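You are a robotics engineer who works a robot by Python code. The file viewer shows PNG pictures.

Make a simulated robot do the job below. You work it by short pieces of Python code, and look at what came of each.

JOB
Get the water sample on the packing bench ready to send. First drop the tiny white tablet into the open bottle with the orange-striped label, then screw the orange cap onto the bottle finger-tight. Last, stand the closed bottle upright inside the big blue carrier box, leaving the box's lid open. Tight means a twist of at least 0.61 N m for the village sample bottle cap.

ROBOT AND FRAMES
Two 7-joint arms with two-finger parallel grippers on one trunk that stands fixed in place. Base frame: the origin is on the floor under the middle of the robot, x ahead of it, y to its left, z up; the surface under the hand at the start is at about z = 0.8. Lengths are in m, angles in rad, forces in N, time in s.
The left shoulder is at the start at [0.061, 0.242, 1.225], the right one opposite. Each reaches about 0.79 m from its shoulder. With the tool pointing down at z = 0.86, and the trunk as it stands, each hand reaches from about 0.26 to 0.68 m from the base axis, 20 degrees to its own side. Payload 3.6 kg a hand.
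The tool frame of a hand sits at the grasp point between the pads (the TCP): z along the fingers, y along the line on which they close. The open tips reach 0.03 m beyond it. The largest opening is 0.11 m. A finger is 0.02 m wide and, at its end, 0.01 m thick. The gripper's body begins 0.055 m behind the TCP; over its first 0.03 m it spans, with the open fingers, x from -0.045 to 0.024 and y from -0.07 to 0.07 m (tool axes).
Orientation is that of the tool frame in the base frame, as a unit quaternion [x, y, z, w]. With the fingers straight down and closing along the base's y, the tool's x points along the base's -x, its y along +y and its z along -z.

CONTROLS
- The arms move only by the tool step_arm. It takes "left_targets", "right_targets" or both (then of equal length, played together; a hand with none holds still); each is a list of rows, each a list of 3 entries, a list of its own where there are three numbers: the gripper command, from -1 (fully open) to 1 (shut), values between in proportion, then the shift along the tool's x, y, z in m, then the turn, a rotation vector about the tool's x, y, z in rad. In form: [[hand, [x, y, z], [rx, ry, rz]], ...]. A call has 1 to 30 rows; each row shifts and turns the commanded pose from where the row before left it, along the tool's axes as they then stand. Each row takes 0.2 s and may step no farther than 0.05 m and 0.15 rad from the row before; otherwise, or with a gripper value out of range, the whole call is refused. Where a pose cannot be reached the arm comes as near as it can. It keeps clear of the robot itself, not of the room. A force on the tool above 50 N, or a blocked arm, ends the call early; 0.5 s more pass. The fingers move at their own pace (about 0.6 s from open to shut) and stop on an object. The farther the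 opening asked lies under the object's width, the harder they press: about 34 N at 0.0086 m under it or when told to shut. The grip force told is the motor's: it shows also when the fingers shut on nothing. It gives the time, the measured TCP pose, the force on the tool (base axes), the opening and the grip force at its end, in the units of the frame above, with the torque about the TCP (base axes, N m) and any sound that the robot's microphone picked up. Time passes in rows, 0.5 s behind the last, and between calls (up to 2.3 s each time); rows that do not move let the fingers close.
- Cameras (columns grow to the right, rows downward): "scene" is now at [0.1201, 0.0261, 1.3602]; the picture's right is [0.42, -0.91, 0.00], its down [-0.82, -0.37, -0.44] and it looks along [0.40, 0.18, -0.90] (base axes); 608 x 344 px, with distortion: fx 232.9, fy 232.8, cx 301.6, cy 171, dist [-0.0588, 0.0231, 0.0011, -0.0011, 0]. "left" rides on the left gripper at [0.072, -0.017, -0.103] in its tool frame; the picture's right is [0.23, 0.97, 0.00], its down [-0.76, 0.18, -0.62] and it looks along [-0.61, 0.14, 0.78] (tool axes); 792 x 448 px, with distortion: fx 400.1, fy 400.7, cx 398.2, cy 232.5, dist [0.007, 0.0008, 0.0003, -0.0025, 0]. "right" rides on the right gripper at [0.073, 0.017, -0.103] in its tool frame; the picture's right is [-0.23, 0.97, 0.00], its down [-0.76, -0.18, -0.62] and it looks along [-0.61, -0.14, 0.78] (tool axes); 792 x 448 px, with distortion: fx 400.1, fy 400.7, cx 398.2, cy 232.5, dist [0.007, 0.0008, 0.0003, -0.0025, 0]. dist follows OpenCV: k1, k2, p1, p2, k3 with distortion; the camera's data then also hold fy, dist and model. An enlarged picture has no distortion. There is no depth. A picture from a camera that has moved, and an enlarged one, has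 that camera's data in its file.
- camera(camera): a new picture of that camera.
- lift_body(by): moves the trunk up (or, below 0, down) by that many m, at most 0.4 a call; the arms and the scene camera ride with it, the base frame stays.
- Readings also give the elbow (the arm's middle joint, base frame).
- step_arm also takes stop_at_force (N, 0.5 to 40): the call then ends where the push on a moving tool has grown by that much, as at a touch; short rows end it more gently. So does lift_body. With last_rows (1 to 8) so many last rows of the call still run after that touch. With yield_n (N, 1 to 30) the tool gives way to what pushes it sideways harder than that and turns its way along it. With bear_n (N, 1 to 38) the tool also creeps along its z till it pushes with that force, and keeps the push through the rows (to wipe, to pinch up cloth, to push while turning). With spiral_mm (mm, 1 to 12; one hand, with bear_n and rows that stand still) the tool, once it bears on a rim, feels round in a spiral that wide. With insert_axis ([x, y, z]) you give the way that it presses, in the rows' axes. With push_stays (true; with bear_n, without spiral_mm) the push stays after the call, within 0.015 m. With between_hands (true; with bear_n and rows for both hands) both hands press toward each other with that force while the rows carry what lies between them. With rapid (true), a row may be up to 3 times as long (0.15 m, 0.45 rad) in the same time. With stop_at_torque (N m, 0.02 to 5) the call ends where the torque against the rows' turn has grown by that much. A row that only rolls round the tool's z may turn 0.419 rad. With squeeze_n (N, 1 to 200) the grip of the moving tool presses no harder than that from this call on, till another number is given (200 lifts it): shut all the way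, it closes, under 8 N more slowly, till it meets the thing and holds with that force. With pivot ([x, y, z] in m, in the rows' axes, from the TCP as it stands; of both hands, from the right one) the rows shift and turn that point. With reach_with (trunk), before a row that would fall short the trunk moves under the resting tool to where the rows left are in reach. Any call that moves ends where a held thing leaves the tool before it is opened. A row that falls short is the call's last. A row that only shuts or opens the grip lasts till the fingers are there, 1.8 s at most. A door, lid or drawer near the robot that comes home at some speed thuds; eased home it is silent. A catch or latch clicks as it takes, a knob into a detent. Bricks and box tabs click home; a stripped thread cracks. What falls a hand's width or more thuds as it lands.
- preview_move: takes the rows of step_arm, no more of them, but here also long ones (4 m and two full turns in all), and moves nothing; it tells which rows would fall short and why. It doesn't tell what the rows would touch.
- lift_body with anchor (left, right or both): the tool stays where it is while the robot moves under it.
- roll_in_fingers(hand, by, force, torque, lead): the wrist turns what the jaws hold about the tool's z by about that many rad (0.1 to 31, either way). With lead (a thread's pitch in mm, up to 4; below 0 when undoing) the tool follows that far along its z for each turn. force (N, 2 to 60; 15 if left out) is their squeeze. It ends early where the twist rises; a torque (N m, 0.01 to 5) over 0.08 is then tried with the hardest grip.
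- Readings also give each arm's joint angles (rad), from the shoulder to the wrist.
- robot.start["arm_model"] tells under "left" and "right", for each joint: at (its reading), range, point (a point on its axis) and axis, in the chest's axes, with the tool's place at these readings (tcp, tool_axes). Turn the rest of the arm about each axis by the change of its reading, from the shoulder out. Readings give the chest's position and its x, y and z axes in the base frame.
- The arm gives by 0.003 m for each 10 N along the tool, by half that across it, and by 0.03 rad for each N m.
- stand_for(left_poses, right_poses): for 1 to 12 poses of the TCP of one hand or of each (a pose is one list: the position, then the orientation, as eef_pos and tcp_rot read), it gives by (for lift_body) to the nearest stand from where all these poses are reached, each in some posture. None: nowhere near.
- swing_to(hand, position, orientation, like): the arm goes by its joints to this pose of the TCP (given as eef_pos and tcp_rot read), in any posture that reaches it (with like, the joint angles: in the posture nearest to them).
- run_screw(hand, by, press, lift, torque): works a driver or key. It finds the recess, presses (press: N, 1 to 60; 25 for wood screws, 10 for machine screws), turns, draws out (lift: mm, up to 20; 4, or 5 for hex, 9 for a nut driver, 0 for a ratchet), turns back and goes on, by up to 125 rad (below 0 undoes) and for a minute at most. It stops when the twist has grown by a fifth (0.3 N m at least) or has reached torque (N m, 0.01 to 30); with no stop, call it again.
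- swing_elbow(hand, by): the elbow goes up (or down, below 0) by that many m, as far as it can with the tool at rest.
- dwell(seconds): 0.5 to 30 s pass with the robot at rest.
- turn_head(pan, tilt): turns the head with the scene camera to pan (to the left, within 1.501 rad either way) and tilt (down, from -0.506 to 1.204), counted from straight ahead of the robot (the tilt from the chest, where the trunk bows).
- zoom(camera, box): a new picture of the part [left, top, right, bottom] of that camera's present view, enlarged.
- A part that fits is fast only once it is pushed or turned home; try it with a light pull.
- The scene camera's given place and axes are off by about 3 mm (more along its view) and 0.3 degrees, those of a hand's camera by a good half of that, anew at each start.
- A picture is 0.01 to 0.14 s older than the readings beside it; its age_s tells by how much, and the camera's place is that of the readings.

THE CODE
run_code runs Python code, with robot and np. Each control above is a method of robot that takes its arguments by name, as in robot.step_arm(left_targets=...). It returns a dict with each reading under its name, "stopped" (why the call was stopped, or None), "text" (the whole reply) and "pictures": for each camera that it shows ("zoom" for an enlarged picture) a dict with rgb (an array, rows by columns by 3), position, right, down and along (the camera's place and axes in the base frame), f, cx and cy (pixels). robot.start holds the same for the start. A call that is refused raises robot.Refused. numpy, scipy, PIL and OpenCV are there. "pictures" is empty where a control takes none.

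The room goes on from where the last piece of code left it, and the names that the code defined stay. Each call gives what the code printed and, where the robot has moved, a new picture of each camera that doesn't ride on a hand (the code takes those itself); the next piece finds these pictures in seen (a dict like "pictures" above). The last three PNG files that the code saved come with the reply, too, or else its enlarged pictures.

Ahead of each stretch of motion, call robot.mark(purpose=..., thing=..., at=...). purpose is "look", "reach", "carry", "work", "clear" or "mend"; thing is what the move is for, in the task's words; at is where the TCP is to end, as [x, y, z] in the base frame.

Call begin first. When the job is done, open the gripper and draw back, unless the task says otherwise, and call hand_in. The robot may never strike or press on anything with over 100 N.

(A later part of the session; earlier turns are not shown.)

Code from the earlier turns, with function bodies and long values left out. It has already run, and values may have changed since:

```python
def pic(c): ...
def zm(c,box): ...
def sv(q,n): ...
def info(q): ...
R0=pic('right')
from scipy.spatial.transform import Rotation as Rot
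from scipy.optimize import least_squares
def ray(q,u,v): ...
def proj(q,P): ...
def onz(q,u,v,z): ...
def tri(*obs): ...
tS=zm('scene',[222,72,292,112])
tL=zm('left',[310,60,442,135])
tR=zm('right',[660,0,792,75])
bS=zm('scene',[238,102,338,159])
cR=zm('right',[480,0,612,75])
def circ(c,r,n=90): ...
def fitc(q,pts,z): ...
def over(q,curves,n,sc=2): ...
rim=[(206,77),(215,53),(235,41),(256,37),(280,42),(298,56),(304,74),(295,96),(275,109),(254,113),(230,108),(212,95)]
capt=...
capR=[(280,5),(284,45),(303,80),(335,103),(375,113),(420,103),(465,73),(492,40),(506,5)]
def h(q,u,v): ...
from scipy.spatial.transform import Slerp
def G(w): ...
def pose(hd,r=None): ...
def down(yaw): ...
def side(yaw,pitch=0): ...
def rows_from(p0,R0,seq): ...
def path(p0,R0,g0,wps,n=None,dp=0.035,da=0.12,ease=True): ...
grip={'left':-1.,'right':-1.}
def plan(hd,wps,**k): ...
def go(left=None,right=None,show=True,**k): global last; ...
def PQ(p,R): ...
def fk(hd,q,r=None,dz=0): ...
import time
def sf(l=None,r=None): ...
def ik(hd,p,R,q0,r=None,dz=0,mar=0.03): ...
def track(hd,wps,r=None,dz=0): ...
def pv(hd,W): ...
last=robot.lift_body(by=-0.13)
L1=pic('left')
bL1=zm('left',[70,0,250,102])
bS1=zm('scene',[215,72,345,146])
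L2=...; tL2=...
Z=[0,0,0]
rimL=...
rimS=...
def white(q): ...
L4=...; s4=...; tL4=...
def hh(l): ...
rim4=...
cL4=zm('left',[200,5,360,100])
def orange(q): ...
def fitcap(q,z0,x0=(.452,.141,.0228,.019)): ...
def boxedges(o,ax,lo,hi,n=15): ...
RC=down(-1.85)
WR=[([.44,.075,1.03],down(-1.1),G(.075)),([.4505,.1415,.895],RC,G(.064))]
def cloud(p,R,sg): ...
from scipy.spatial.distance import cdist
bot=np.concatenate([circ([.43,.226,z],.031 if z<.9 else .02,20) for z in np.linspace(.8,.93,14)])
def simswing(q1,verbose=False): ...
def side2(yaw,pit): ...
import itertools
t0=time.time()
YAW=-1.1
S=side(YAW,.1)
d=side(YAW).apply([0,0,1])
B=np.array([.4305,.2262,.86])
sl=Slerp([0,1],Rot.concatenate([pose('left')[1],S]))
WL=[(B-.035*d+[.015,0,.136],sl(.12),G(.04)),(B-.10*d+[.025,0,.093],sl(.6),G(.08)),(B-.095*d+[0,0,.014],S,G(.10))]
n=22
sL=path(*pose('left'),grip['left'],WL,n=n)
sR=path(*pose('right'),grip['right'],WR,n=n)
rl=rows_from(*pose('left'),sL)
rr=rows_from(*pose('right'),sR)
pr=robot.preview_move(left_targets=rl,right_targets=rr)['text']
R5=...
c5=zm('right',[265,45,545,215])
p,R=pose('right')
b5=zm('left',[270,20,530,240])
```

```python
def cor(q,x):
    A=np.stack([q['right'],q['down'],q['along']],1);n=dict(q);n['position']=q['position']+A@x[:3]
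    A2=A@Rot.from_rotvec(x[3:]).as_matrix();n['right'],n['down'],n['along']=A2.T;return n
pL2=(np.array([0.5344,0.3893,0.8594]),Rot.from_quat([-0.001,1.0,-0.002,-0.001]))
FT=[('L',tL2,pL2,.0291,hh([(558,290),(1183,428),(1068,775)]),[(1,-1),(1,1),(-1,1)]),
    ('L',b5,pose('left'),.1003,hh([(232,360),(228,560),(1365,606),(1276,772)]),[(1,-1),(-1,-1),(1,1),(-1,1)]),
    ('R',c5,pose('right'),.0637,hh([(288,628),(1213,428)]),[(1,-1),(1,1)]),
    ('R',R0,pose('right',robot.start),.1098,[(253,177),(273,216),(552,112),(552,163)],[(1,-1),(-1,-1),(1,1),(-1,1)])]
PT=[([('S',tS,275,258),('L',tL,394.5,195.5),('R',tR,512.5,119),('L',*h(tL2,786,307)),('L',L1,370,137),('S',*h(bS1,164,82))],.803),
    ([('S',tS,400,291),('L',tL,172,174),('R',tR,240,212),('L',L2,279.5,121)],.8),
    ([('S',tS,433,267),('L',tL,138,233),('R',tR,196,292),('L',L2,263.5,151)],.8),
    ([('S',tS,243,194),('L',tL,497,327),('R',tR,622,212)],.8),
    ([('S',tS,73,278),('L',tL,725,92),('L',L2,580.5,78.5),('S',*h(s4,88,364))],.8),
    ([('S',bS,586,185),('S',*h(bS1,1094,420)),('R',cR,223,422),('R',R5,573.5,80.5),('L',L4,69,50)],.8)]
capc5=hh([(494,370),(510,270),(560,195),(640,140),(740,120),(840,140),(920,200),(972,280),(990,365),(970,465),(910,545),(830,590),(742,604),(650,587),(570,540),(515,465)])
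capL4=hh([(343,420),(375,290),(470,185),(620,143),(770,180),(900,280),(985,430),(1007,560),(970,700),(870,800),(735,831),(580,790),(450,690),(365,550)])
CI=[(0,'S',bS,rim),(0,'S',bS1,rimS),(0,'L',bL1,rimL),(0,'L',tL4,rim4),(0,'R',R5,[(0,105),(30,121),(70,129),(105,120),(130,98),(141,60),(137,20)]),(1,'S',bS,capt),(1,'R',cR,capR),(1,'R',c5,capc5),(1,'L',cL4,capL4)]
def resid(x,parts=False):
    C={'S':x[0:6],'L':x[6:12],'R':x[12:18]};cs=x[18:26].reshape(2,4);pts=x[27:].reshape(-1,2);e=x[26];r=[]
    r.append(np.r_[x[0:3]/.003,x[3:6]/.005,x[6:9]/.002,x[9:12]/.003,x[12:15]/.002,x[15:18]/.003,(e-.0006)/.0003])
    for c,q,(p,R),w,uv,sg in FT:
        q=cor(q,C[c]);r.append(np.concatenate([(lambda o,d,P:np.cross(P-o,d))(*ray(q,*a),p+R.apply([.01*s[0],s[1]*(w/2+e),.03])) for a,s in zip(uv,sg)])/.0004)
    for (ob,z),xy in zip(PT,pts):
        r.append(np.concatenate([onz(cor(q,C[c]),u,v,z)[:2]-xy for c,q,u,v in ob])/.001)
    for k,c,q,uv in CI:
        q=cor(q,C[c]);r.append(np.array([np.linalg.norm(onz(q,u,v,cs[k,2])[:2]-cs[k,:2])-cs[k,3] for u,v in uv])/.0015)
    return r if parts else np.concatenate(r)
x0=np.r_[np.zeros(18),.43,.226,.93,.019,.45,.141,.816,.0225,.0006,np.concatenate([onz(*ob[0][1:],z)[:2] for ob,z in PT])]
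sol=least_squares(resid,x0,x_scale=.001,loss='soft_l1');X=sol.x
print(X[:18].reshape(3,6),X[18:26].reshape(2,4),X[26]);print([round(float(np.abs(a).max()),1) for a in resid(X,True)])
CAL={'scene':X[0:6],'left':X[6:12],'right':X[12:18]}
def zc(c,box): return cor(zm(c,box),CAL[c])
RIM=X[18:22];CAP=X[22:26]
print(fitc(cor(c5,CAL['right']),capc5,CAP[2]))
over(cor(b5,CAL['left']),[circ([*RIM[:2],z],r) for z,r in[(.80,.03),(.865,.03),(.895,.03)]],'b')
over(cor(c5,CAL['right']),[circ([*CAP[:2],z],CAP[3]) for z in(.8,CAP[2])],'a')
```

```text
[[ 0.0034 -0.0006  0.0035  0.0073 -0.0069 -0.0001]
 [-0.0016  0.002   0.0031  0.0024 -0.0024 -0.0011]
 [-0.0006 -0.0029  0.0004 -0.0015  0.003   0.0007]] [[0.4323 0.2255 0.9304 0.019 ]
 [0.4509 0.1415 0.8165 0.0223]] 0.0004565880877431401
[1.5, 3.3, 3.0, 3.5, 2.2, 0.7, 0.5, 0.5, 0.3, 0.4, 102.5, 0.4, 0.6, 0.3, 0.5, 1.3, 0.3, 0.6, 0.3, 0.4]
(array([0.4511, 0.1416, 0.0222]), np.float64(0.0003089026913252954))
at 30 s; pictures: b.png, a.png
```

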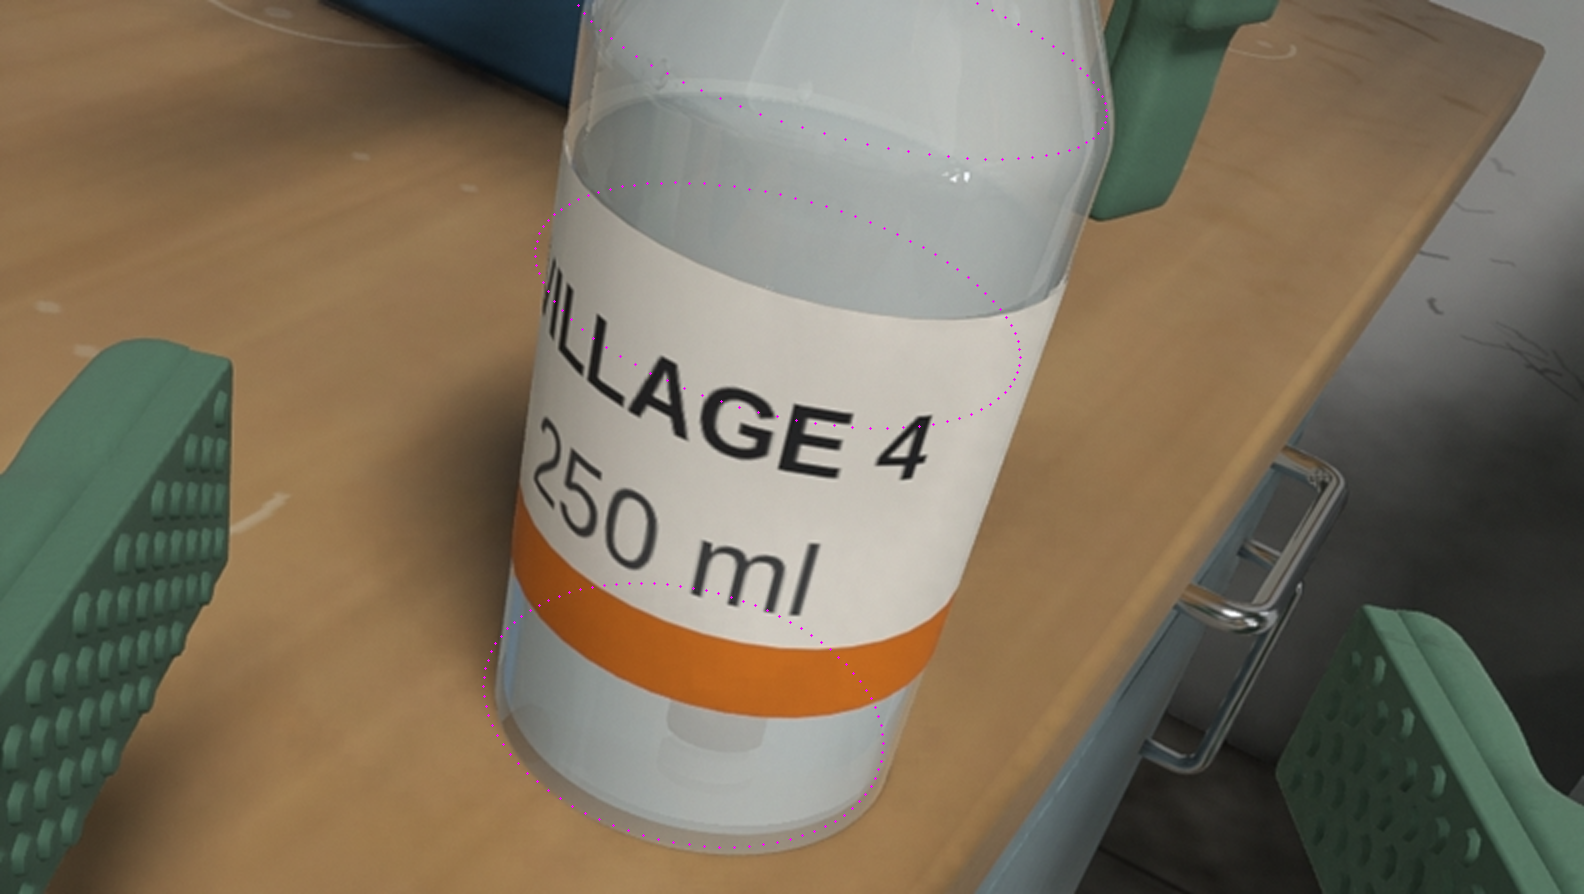

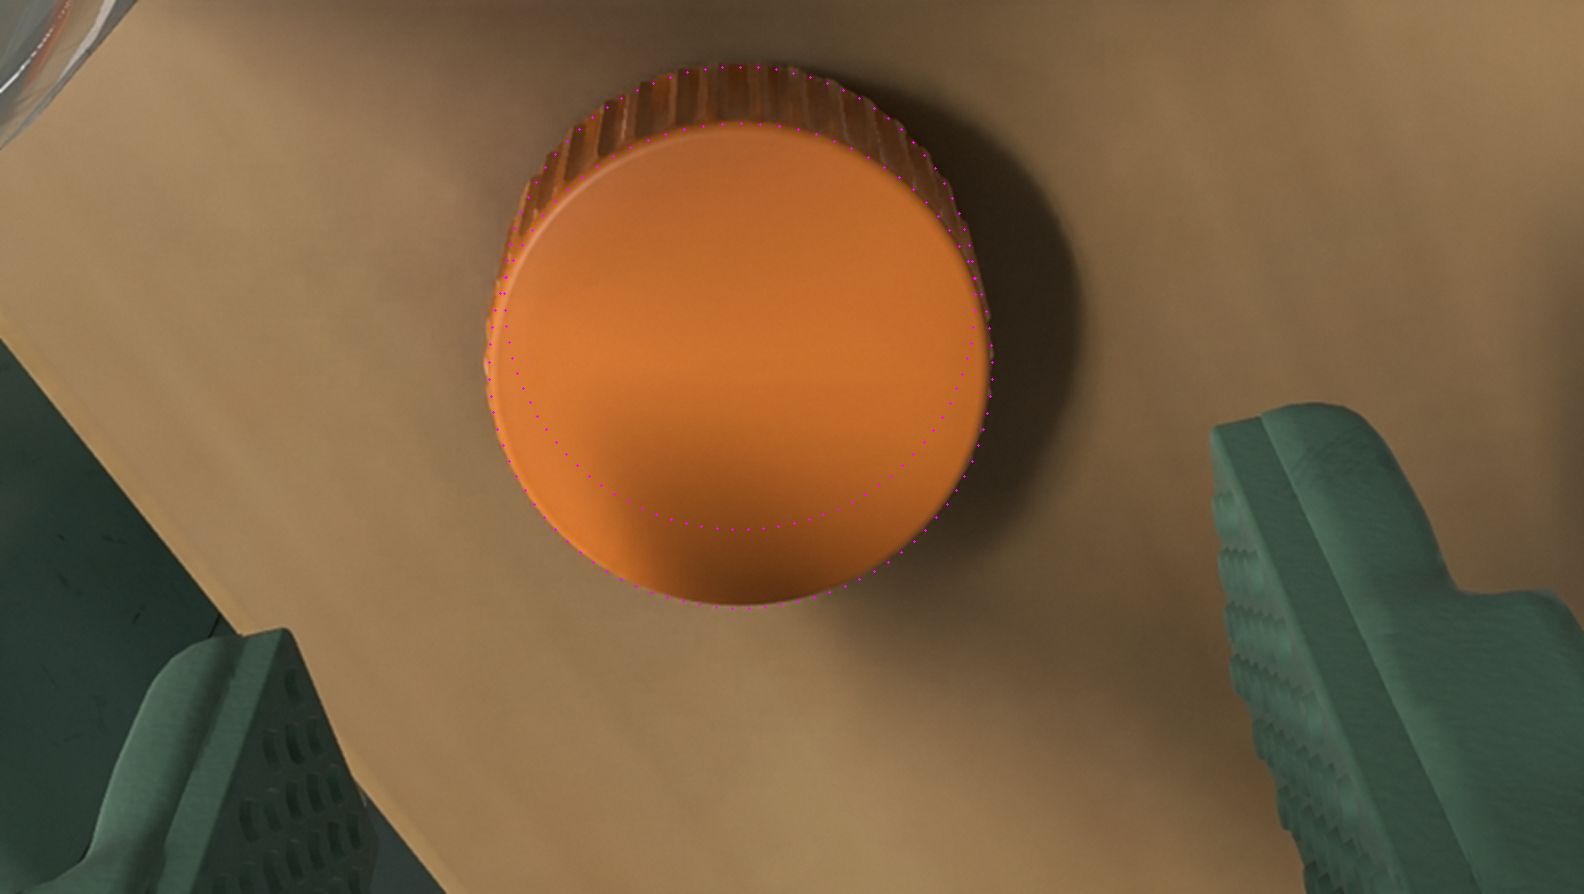

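```python
print(resid(X,True)[10])
PT[5]=(PT[5][0][:4],.8)
sol=least_squares(resid,X,x_scale=.001,loss='soft_l1');X=sol.x
print(X[:18].reshape(3,6),X[18:26].reshape(2,4),X[26]);print([round(float(np.abs(a).max()),1) for a in resid(X,True)]);print(resid(X,True)[1:5])
CAL={'scene':X[0:6],'left':X[6:12],'right':X[12:18]};RIM=X[18:22];CAP=X[22:26]
c=fitc(cor(c5,CAL['right']),capc5,CAP[2])[0];print(c)
if np.linalg.norm(c[:2]-[.451,.1415])<.002:
    robot.mark(purpose='reach',thing='orange cap',at=[c[0],c[1],.8325])
    go(right=plan('right',[([c[0],c[1],.8328],RC,G(.06))],n=7))
    c6=zc('right',[265,70,545,240]);p,R=pose('right')
    over(c6,[circ([*p[:2],CAP[2]],CAP[3]),boxedges(p,R.as_matrix().T,[-.01,-.0305,0],[.01,.0305,.03],20)],'a')
    s=zm('scene',[160,50,380,175]);over(s,[],'c')
```

```text
[   0.2076    0.1049    0.117    -0.0542    0.5046    0.2155    0.2362
    1.0975  -55.9026 -102.4722]
[[ 0.0032 -0.0009  0.0036  0.0071 -0.0065 -0.0007]
 [-0.0016  0.0021  0.0025  0.0023 -0.0029 -0.0003]
 [-0.0007 -0.0029  0.0002 -0.0018  0.0031  0.0003]] [[0.4321 0.2254 0.9307 0.019 ]
 [0.4509 0.1415 0.8166 0.0223]] 0.0005022592165242971
[1.4, 3.3, 2.6, 3.5, 2.3, 0.8, 0.4, 0.4, 0.3, 0.3, 0.7, 0.5, 0.6, 0.5, 0.5, 1.5, 0.3, 0.5, 0.4, 0.5]
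[array([-3.3441,  1.8078, -1.5032, -1.7701,  1.4613, -0.4508, -1.3144,
        0.2831, -0.7329]), array([ 1.0468,  2.6343, -2.2355, -1.0413,  1.2   , -2.2241,  1.7192,
        1.0667, -2.1535, -0.3407,  0.8514, -1.2821]), array([-2.1278, -3.4847,  2.2912, -1.7547, -3.3655,  1.6958]), array([-1.7892, -0.8512, -0.4136, -2.2753,  1.3529, -2.154 , -0.8062,
       -0.0864, -0.414 , -0.4161, -0.6204, -0.4512])]
[0.4511 0.1417 0.0222]
t: 32.2
left_eef_pos: [0.3869, 0.3115, 0.8729]
left_tcp_rot: [0.631, -0.388, 0.574, 0.348]
left_wrist_force: [0.0, 0.3, -0.5]
left_moment: [-0.02, 0.02, 0.0]
left_grip_width: 0.1003
left_grip_force: 0.1
left_joint angles: [-0.309, 0.737, 0.445, 2.03, 2.621, -1.295, 2.063]
left_elbow: [0.0123, 0.4629, 0.8878]
right_eef_pos: [0.4515, 0.1406, 0.8324]
right_tcp_rot: [0.798, 0.603, 0.002, -0.001]
right_wrist_force: [-0.5, 0.3, 0.5]
right_moment: [-0.01, 0.02, 0.02]
right_grip_width: 0.0609
right_grip_force: 0.1
right_joint angles: [1.812, -0.244, -1.806, 1.264, -1.977, 1.602, -0.269]
right_elbow: [0.4016, -0.1426, 1.0855]
right joints allow a turn about the tool's z of: [3.665, -2.793]
trunk travel left (down, up): [-0.21, 0.553]
chest position: [0.0862, 0.0009, 1.0972]
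chest axes: [[0.9707, -0.0001, -0.2401], [0.0, 1.0, -0.0003], [0.2401, 0.0003, 0.9707]]
head pan, tilt: [0.429, 1.112]
at 32 s; pictures: scene, a.png, c.png
```

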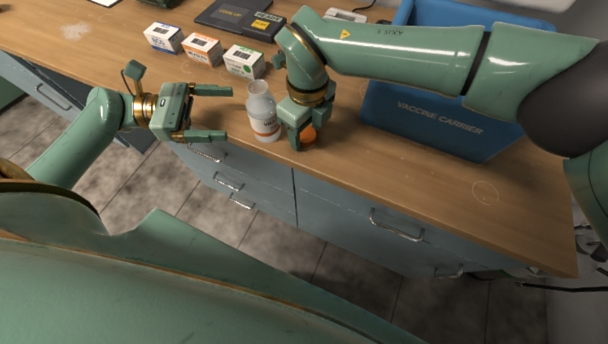

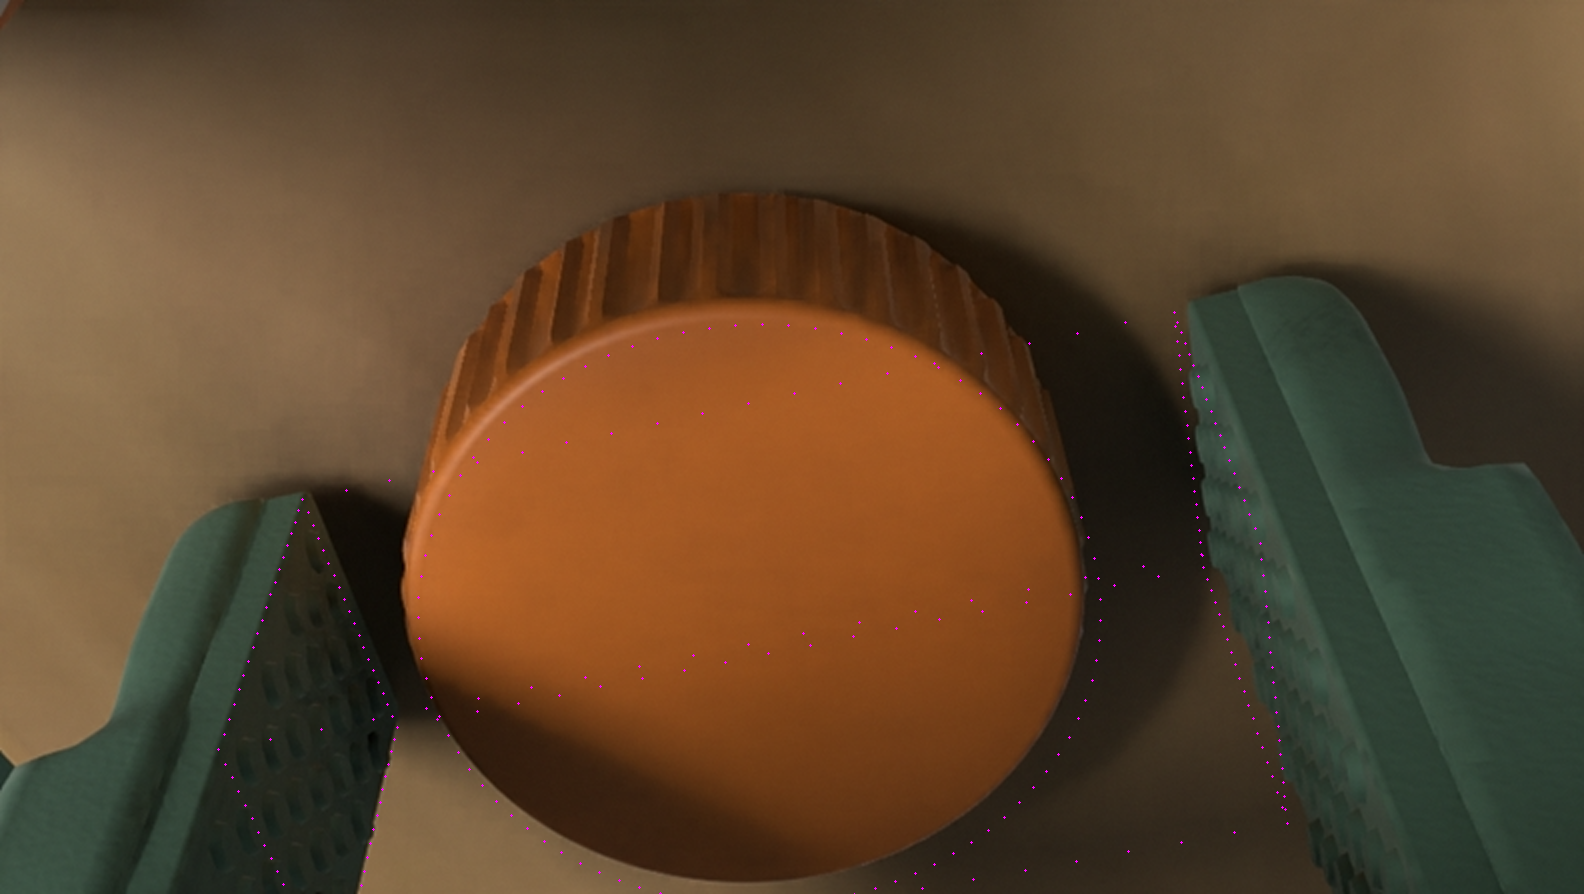

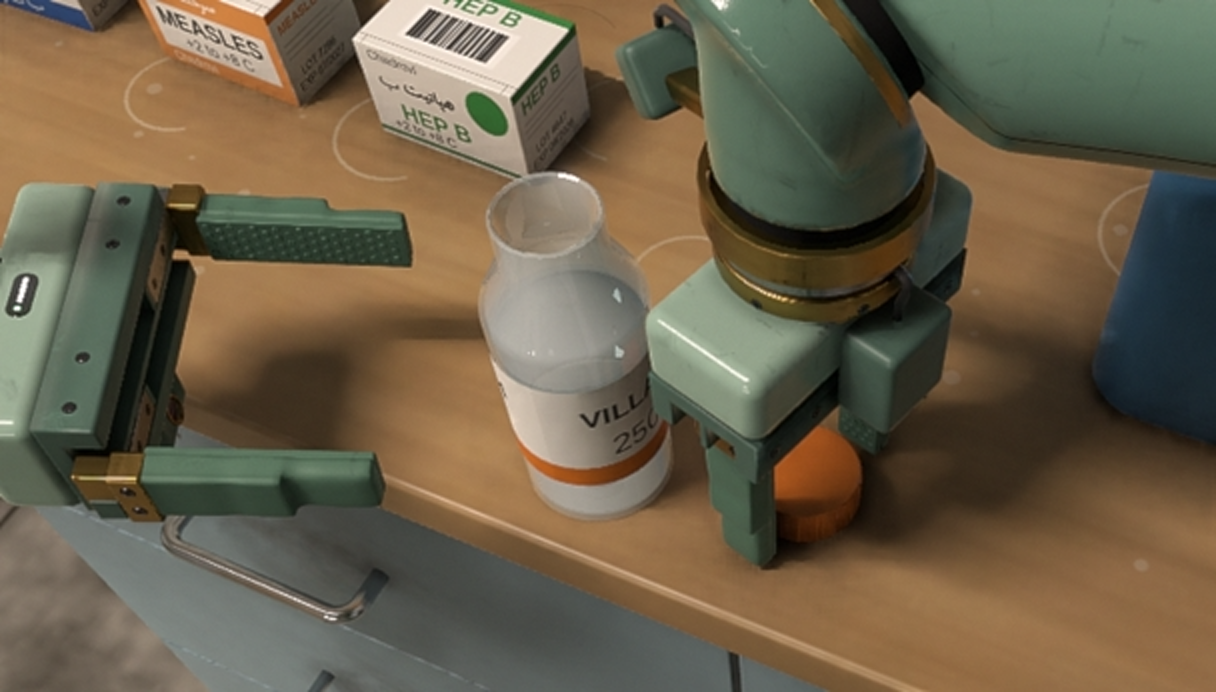

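```python
go(right=[[G(.054),[.0016,-.0005,0],Z],[1,Z,Z]],show=False)
print({k:last[k] for k in('right_eef_pos','right_tcp_rot','right_grip_width','right_grip_force','right_wrist_force')})
graspR=pose('right');c6=zc('right',[265,80,545,250]);p,R=pose('right');over(c6,[circ([*p[:2],CAP[2]],CAP[3])],'a',1)
if .038<last['right_grip_width']<.048:
    robot.mark(purpose='carry',thing='orange cap',at=[.45,.135,.99])
    RW=down(.58)
    up=[(p+[0,-.0004*i,z],R,1) for i,z in enumerate([.008,.028,.055])]
    n=18
    sl=Slerp([0,1],Rot.concatenate([R,RW]))
    zs=np.interp(np.arange(1,n+1),[0,1,2,4,8,n],[p[2]+.055,p[2]+.08,p[2]+.10,p[2]+.125,p[2]+.148,.99])
    ts=np.cumsum(np.r_[.5,np.ones(n-2),.6]);ts/=ts[-1]
    sR=up+[(np.r_[p[:2]+(np.array([.45,.135])-p[:2])*t,z],sl(t),1) for t,z in zip(ts,zs)]
    B=np.array([RIM[0]-.0005,RIM[1],.862])
    pl,Rl=pose('left')
    sL=[(pl,Rl,grip['left'])]*9+path(pl,Rl,grip['left'],[(B,S,G(.085))],n=12)
    rl=rows_from(pl,Rl,sL);rr=rows_from(p,R,sR)
    pr=robot.preview_move(left_targets=rl,right_targets=rr)['text'];print(pr,len(rl),len(rr))
    if 'every' in pr:
        go(left=rl,right=rr)
        L6=cor(pic('left'),CAL['left']);pl,Rl=pose('left');over(L6,[circ([*pl[:2],z],.03) for z in(.8,.862)],'b')
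        s=zc('scene',[190,40,370,160]);over(s,[circ([*pl[:2],RIM[2]],.019)],'c')
```

```text
{'right_eef_pos': [0.4515, 0.1429, 0.8325], 'right_tcp_rot': [0.798, 0.603, 0.001, -0.001], 'right_grip_width': 0.0443, 'right_grip_force': 33.6, 'right_wrist_force': [-0.7, 0.7, -0.1]}
every row is in reach 21 21
t: 38.3
left_eef_pos: [0.4324, 0.2238, 0.863]
left_tcp_rot: [0.632, -0.389, 0.571, 0.35]
left_wrist_force: [0.7, -0.4, 0.0]
left_moment: [0.02, 0.02, -0.01]
left_grip_width: 0.0838
left_grip_force: 0.1
left_joint angles: [-0.061, 0.695, 0.117, 2.087, 2.288, -1.047, 2.15]
left_elbow: [0.064, 0.4422, 0.854]
right_eef_pos: [0.4495, 0.1349, 0.9904]
right_tcp_rot: [-0.282, 0.959, -0.001, -0.003]
right_wrist_force: [0.2, -0.6, 0.0]
right_moment: [0.0, -0.01, 0.01]
right_grip_width: 0.0443
right_grip_force: 33.9
right_joint angles: [2.196, -0.22, -1.726, 1.26, -1.686, 1.775, -2.836]
right_elbow: [0.3829, -0.1446, 1.2]
left joints allow a turn about the tool's z of: [4.887, -1.396]
right joints allow a turn about the tool's z of: [6.283, -0.175]
trunk travel left (down, up): [-0.21, 0.553]
chest position: [0.0863, 0.0008, 1.0971]
chest axes: [[0.9707, -0.0001, -0.2403], [0.0, 1.0, -0.0002], [0.2403, 0.0002, 0.9707]]
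head pan, tilt: [0.429, 1.112]
at 38 s; pictures: scene, a.png, b.png, c.png
```

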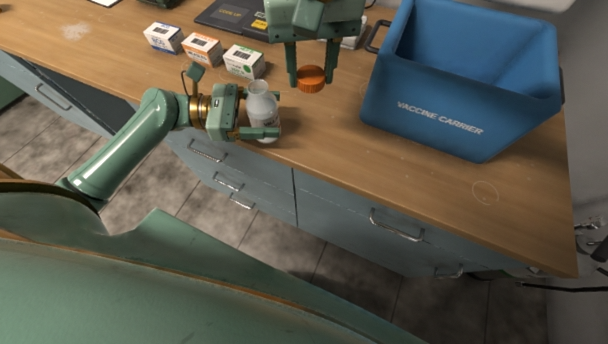

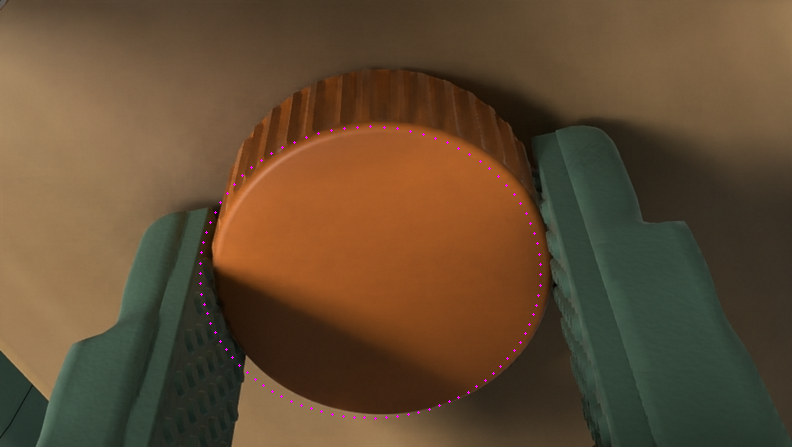

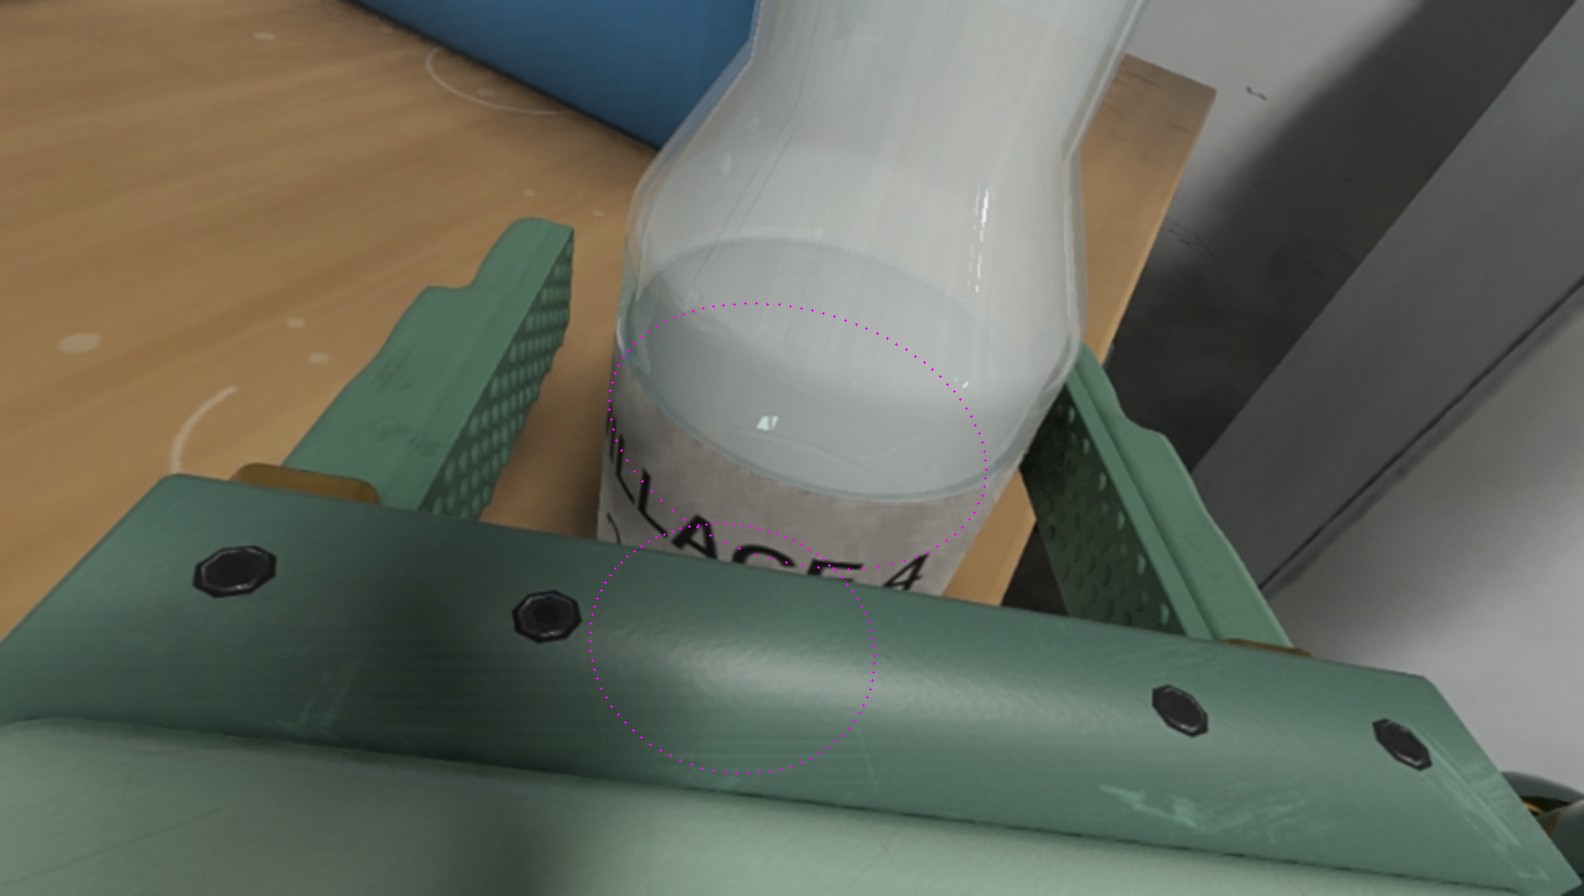

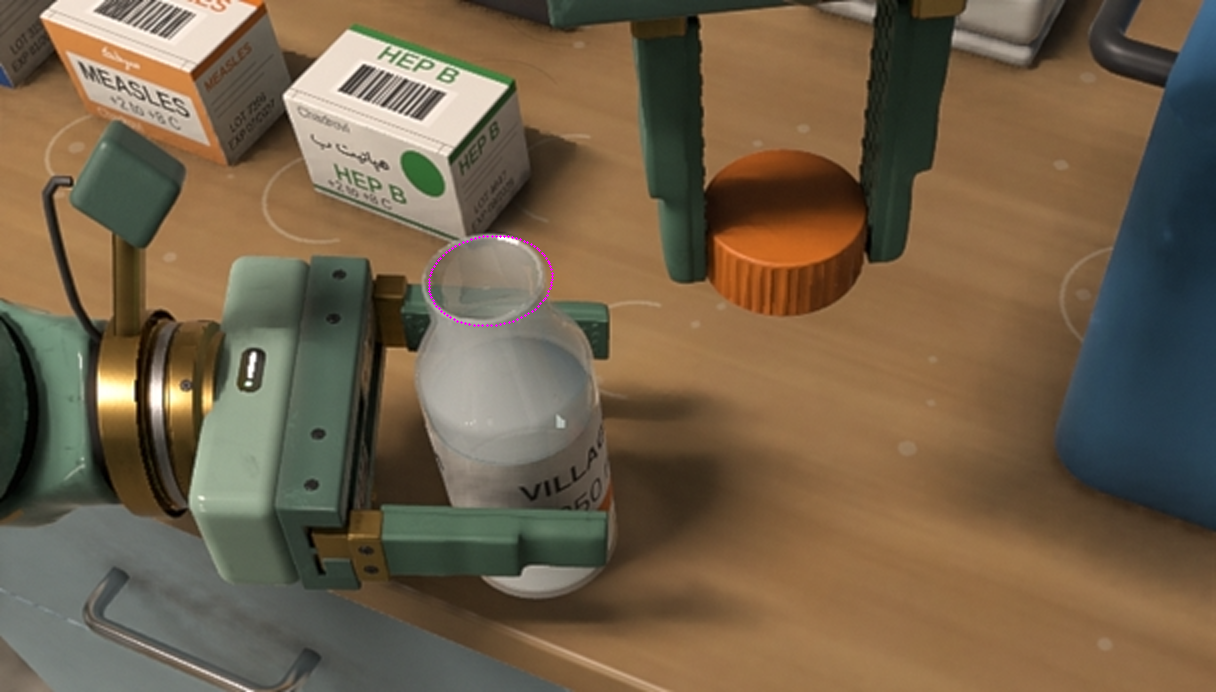

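```python
capS=hh([(706,205),(722,172),(755,154),(790,149),(830,159),(860,184),(868,208),(855,240),(820,261),(785,267),(745,259),(715,235)])
pr_,Rr=pose('right');ctop=pr_[2]-(.8325-CAP[2]);cc=fitc(s,capS,ctop);print('cap',cc,pr_)
robot.mark(purpose='reach',thing='open bottle',at=list(pose('left')[0]))
go(left=[[1,Z,Z]],squeeze_n=32,show=False)
def rd(hd): print({k:v for k,v in last.items() if k.startswith(hd+'_') and 'elbow' not in k},last['stopped'],last.get('heard'))
rd('left')
pl,Rl=pose('left');graspL=(pl,Rl)
if .055<last['left_grip_width']<.066:
    off=pl[:2]-RIM[:2];off=d[:2]*(off@d[:2]);T=np.r_[pr_[:2]+off,pl[2]];print(off,T)
    robot.mark(purpose='carry',thing='open bottle',at=list(T))
    seq=[(pl+(T-pl)*t+[0,0,z],Rl,1) for t,z in[(0,.004),(.07,.008),(.22,.01),(.42,.01),(.62,.01),(.81,.009),(.94,.007),(1,.004),(1,.0015),(1,-.0003)]]
    rl=rows_from(pl,Rl,seq);t=robot.preview_move(left_targets=rl)['text'];print(t)
    if 'every' in t:
        go(left=rl)
        pr_,Rr=pose('right')
        s7=zc('scene',[250,55,380,155]);over(s7,[circ([*pr_[:2],z],r) for z,r in[(RIM[2],.019),(.8,.03),(pr_[2]-.0159,.0223)]],'c')
        r7=zc('right',[250,20,550,240]);over(r7,[circ([*pr_[:2],z],r) for z,r in[(RIM[2],.019),(.8,.03),(pr_[2]-.0159,.0223)]],'b')
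```

```text
cap (array([0.4519, 0.134 , 0.0223]), np.float64(0.00046968755385253663)) [0.4495 0.1349 0.9904]
{'left_eef_pos': [0.4323, 0.2237, 0.8625], 'left_tcp_rot': [0.633, -0.389, 0.57, 0.351], 'left_wrist_force': [-0.2, -0.5, 0.4], 'left_mean force': [-0.02, -0.17, 0.05], 'left_moment': [-0.01, -0.02, -0.03], 'left_grip_width': 0.0595, 'left_grip_force': 33.5, 'left_joint angles': [-0.061, 0.695, 0.115, 2.087, 2.288, -1.047, 2.152]} None None
[ 0.0007 -0.0015] [0.4502 0.1334 0.8625]
every row is in reach
t: 41.6
left_eef_pos: [0.4508, 0.134, 0.8629]
left_tcp_rot: [0.633, -0.389, 0.57, 0.35]
left_wrist_force: [-0.7, -0.5, -2.6]
left_moment: [0.02, 0.03, 0.0]
left_grip_width: 0.0595
left_grip_force: 34.0
left_joint angles: [0.119, 0.592, -0.171, 2.143, 1.901, -0.866, 2.328]
left_elbow: [0.1017, 0.4117, 0.831]
right_eef_pos: [0.4495, 0.1349, 0.9903]
right_tcp_rot: [-0.282, 0.959, -0.001, -0.003]
right_wrist_force: [-0.1, 0.1, -0.8]
right_moment: [0.0, 0.0, -0.01]
right_grip_width: 0.0443
right_grip_force: 34.0
right_joint angles: [2.194, -0.22, -1.728, 1.26, -1.686, 1.773, -2.834]
right_elbow: [0.3829, -0.1446, 1.2]
left joints allow a turn about the tool's z of: [5.585, -1.745]
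trunk travel left (down, up): [-0.21, 0.553]
chest position: [0.0864, 0.0007, 1.0963]
chest axes: [[0.9708, -0.0001, -0.2398], [0.0, 1.0, -0.0002], [0.2398, 0.0002, 0.9708]]
head pan, tilt: [0.429, 1.112]
at 42 s; pictures: scene, c.png, b.png
```

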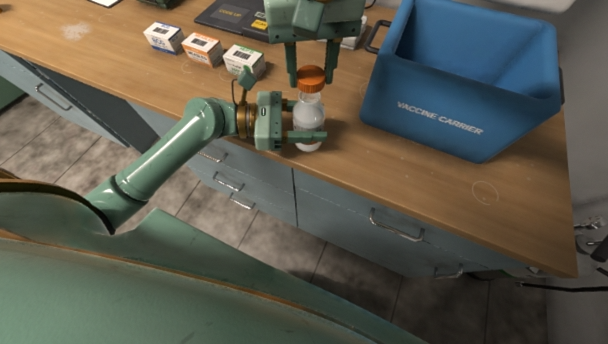

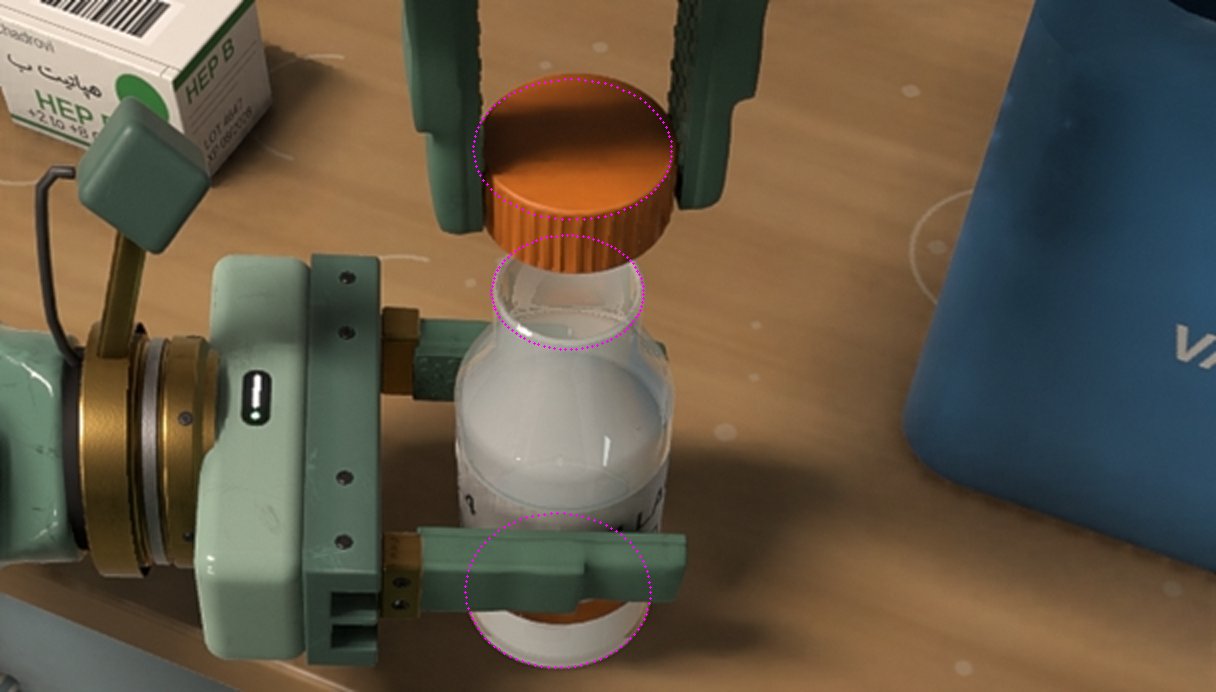

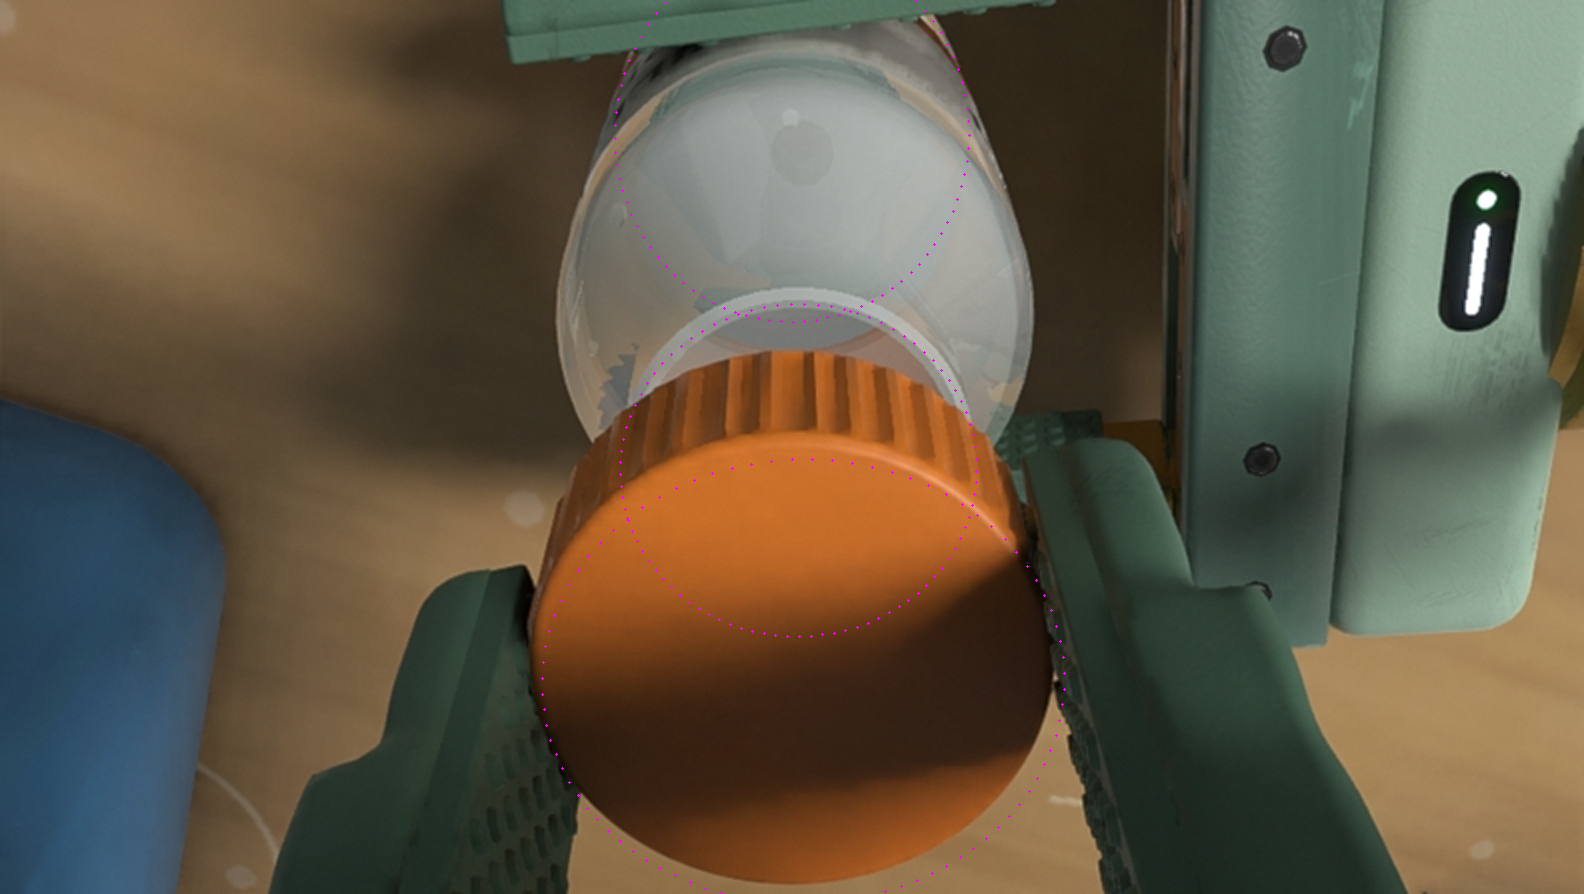

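```python
robot.mark(purpose='carry',thing='orange cap',at=[.449,.1357,.952])
p,R=pose('right');T=p+R.apply([.0003,.0011,0]);RW=down(.572)
sR=[(np.r_[T[:2],z],RW,1) for z in(.985,.977,.971,.968)]
pl,Rl=pose('left');sL=[(pl-[0,0,z],Rl,1) for z in(.0005,.001,.0014,.0014)]
go(left=rows_from(pl,Rl,sL),right=rows_from(p,R,sR),show=False);rd('left');rd('right')
pr_,Rr=pose('right')
s7=zc('scene',[280,70,345,120]);over(s7,[circ([*pr_[:2],z],r) for z,r in[(RIM[2],.019),(.912,.019),(pr_[2]-.0159,.0223)]],'c')
r7=zc('right',[250,20,550,240]);over(r7,[circ([*pr_[:2],z],r) for z,r in[(.912,.019),(.893,.03),(pr_[2]-.0159,.0223)]],'b')
sv(pic('left'),'a')
```

```text
{'left_eef_pos': [0.4506, 0.134, 0.8628], 'left_tcp_rot': [0.632, -0.389, 0.571, 0.351], 'left_wrist_force': [-0.2, 1.4, 2.4], 'left_moment': [0.08, -0.07, -0.02], 'left_grip_width': 0.0595, 'left_grip_force': 33.5, 'left_joint angles': [0.117, 0.592, -0.169, 2.143, 1.901, -0.866, 2.327]} None None
{'right_eef_pos': [0.4501, 0.1355, 0.9702], 'right_tcp_rot': [-0.286, 0.958, 0.001, 0.0], 'right_wrist_force': [0.6, 0.8, -0.5], 'right_moment': [0.0, 0.03, -0.03], 'right_grip_width': 0.0443, 'right_grip_force': 34.2, 'right_joint angles': [2.154, -0.216, -1.745, 1.295, -1.709, 1.723, -2.793]} None None
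at 43 s; pictures: scene, c.png, b.png, a.png
```

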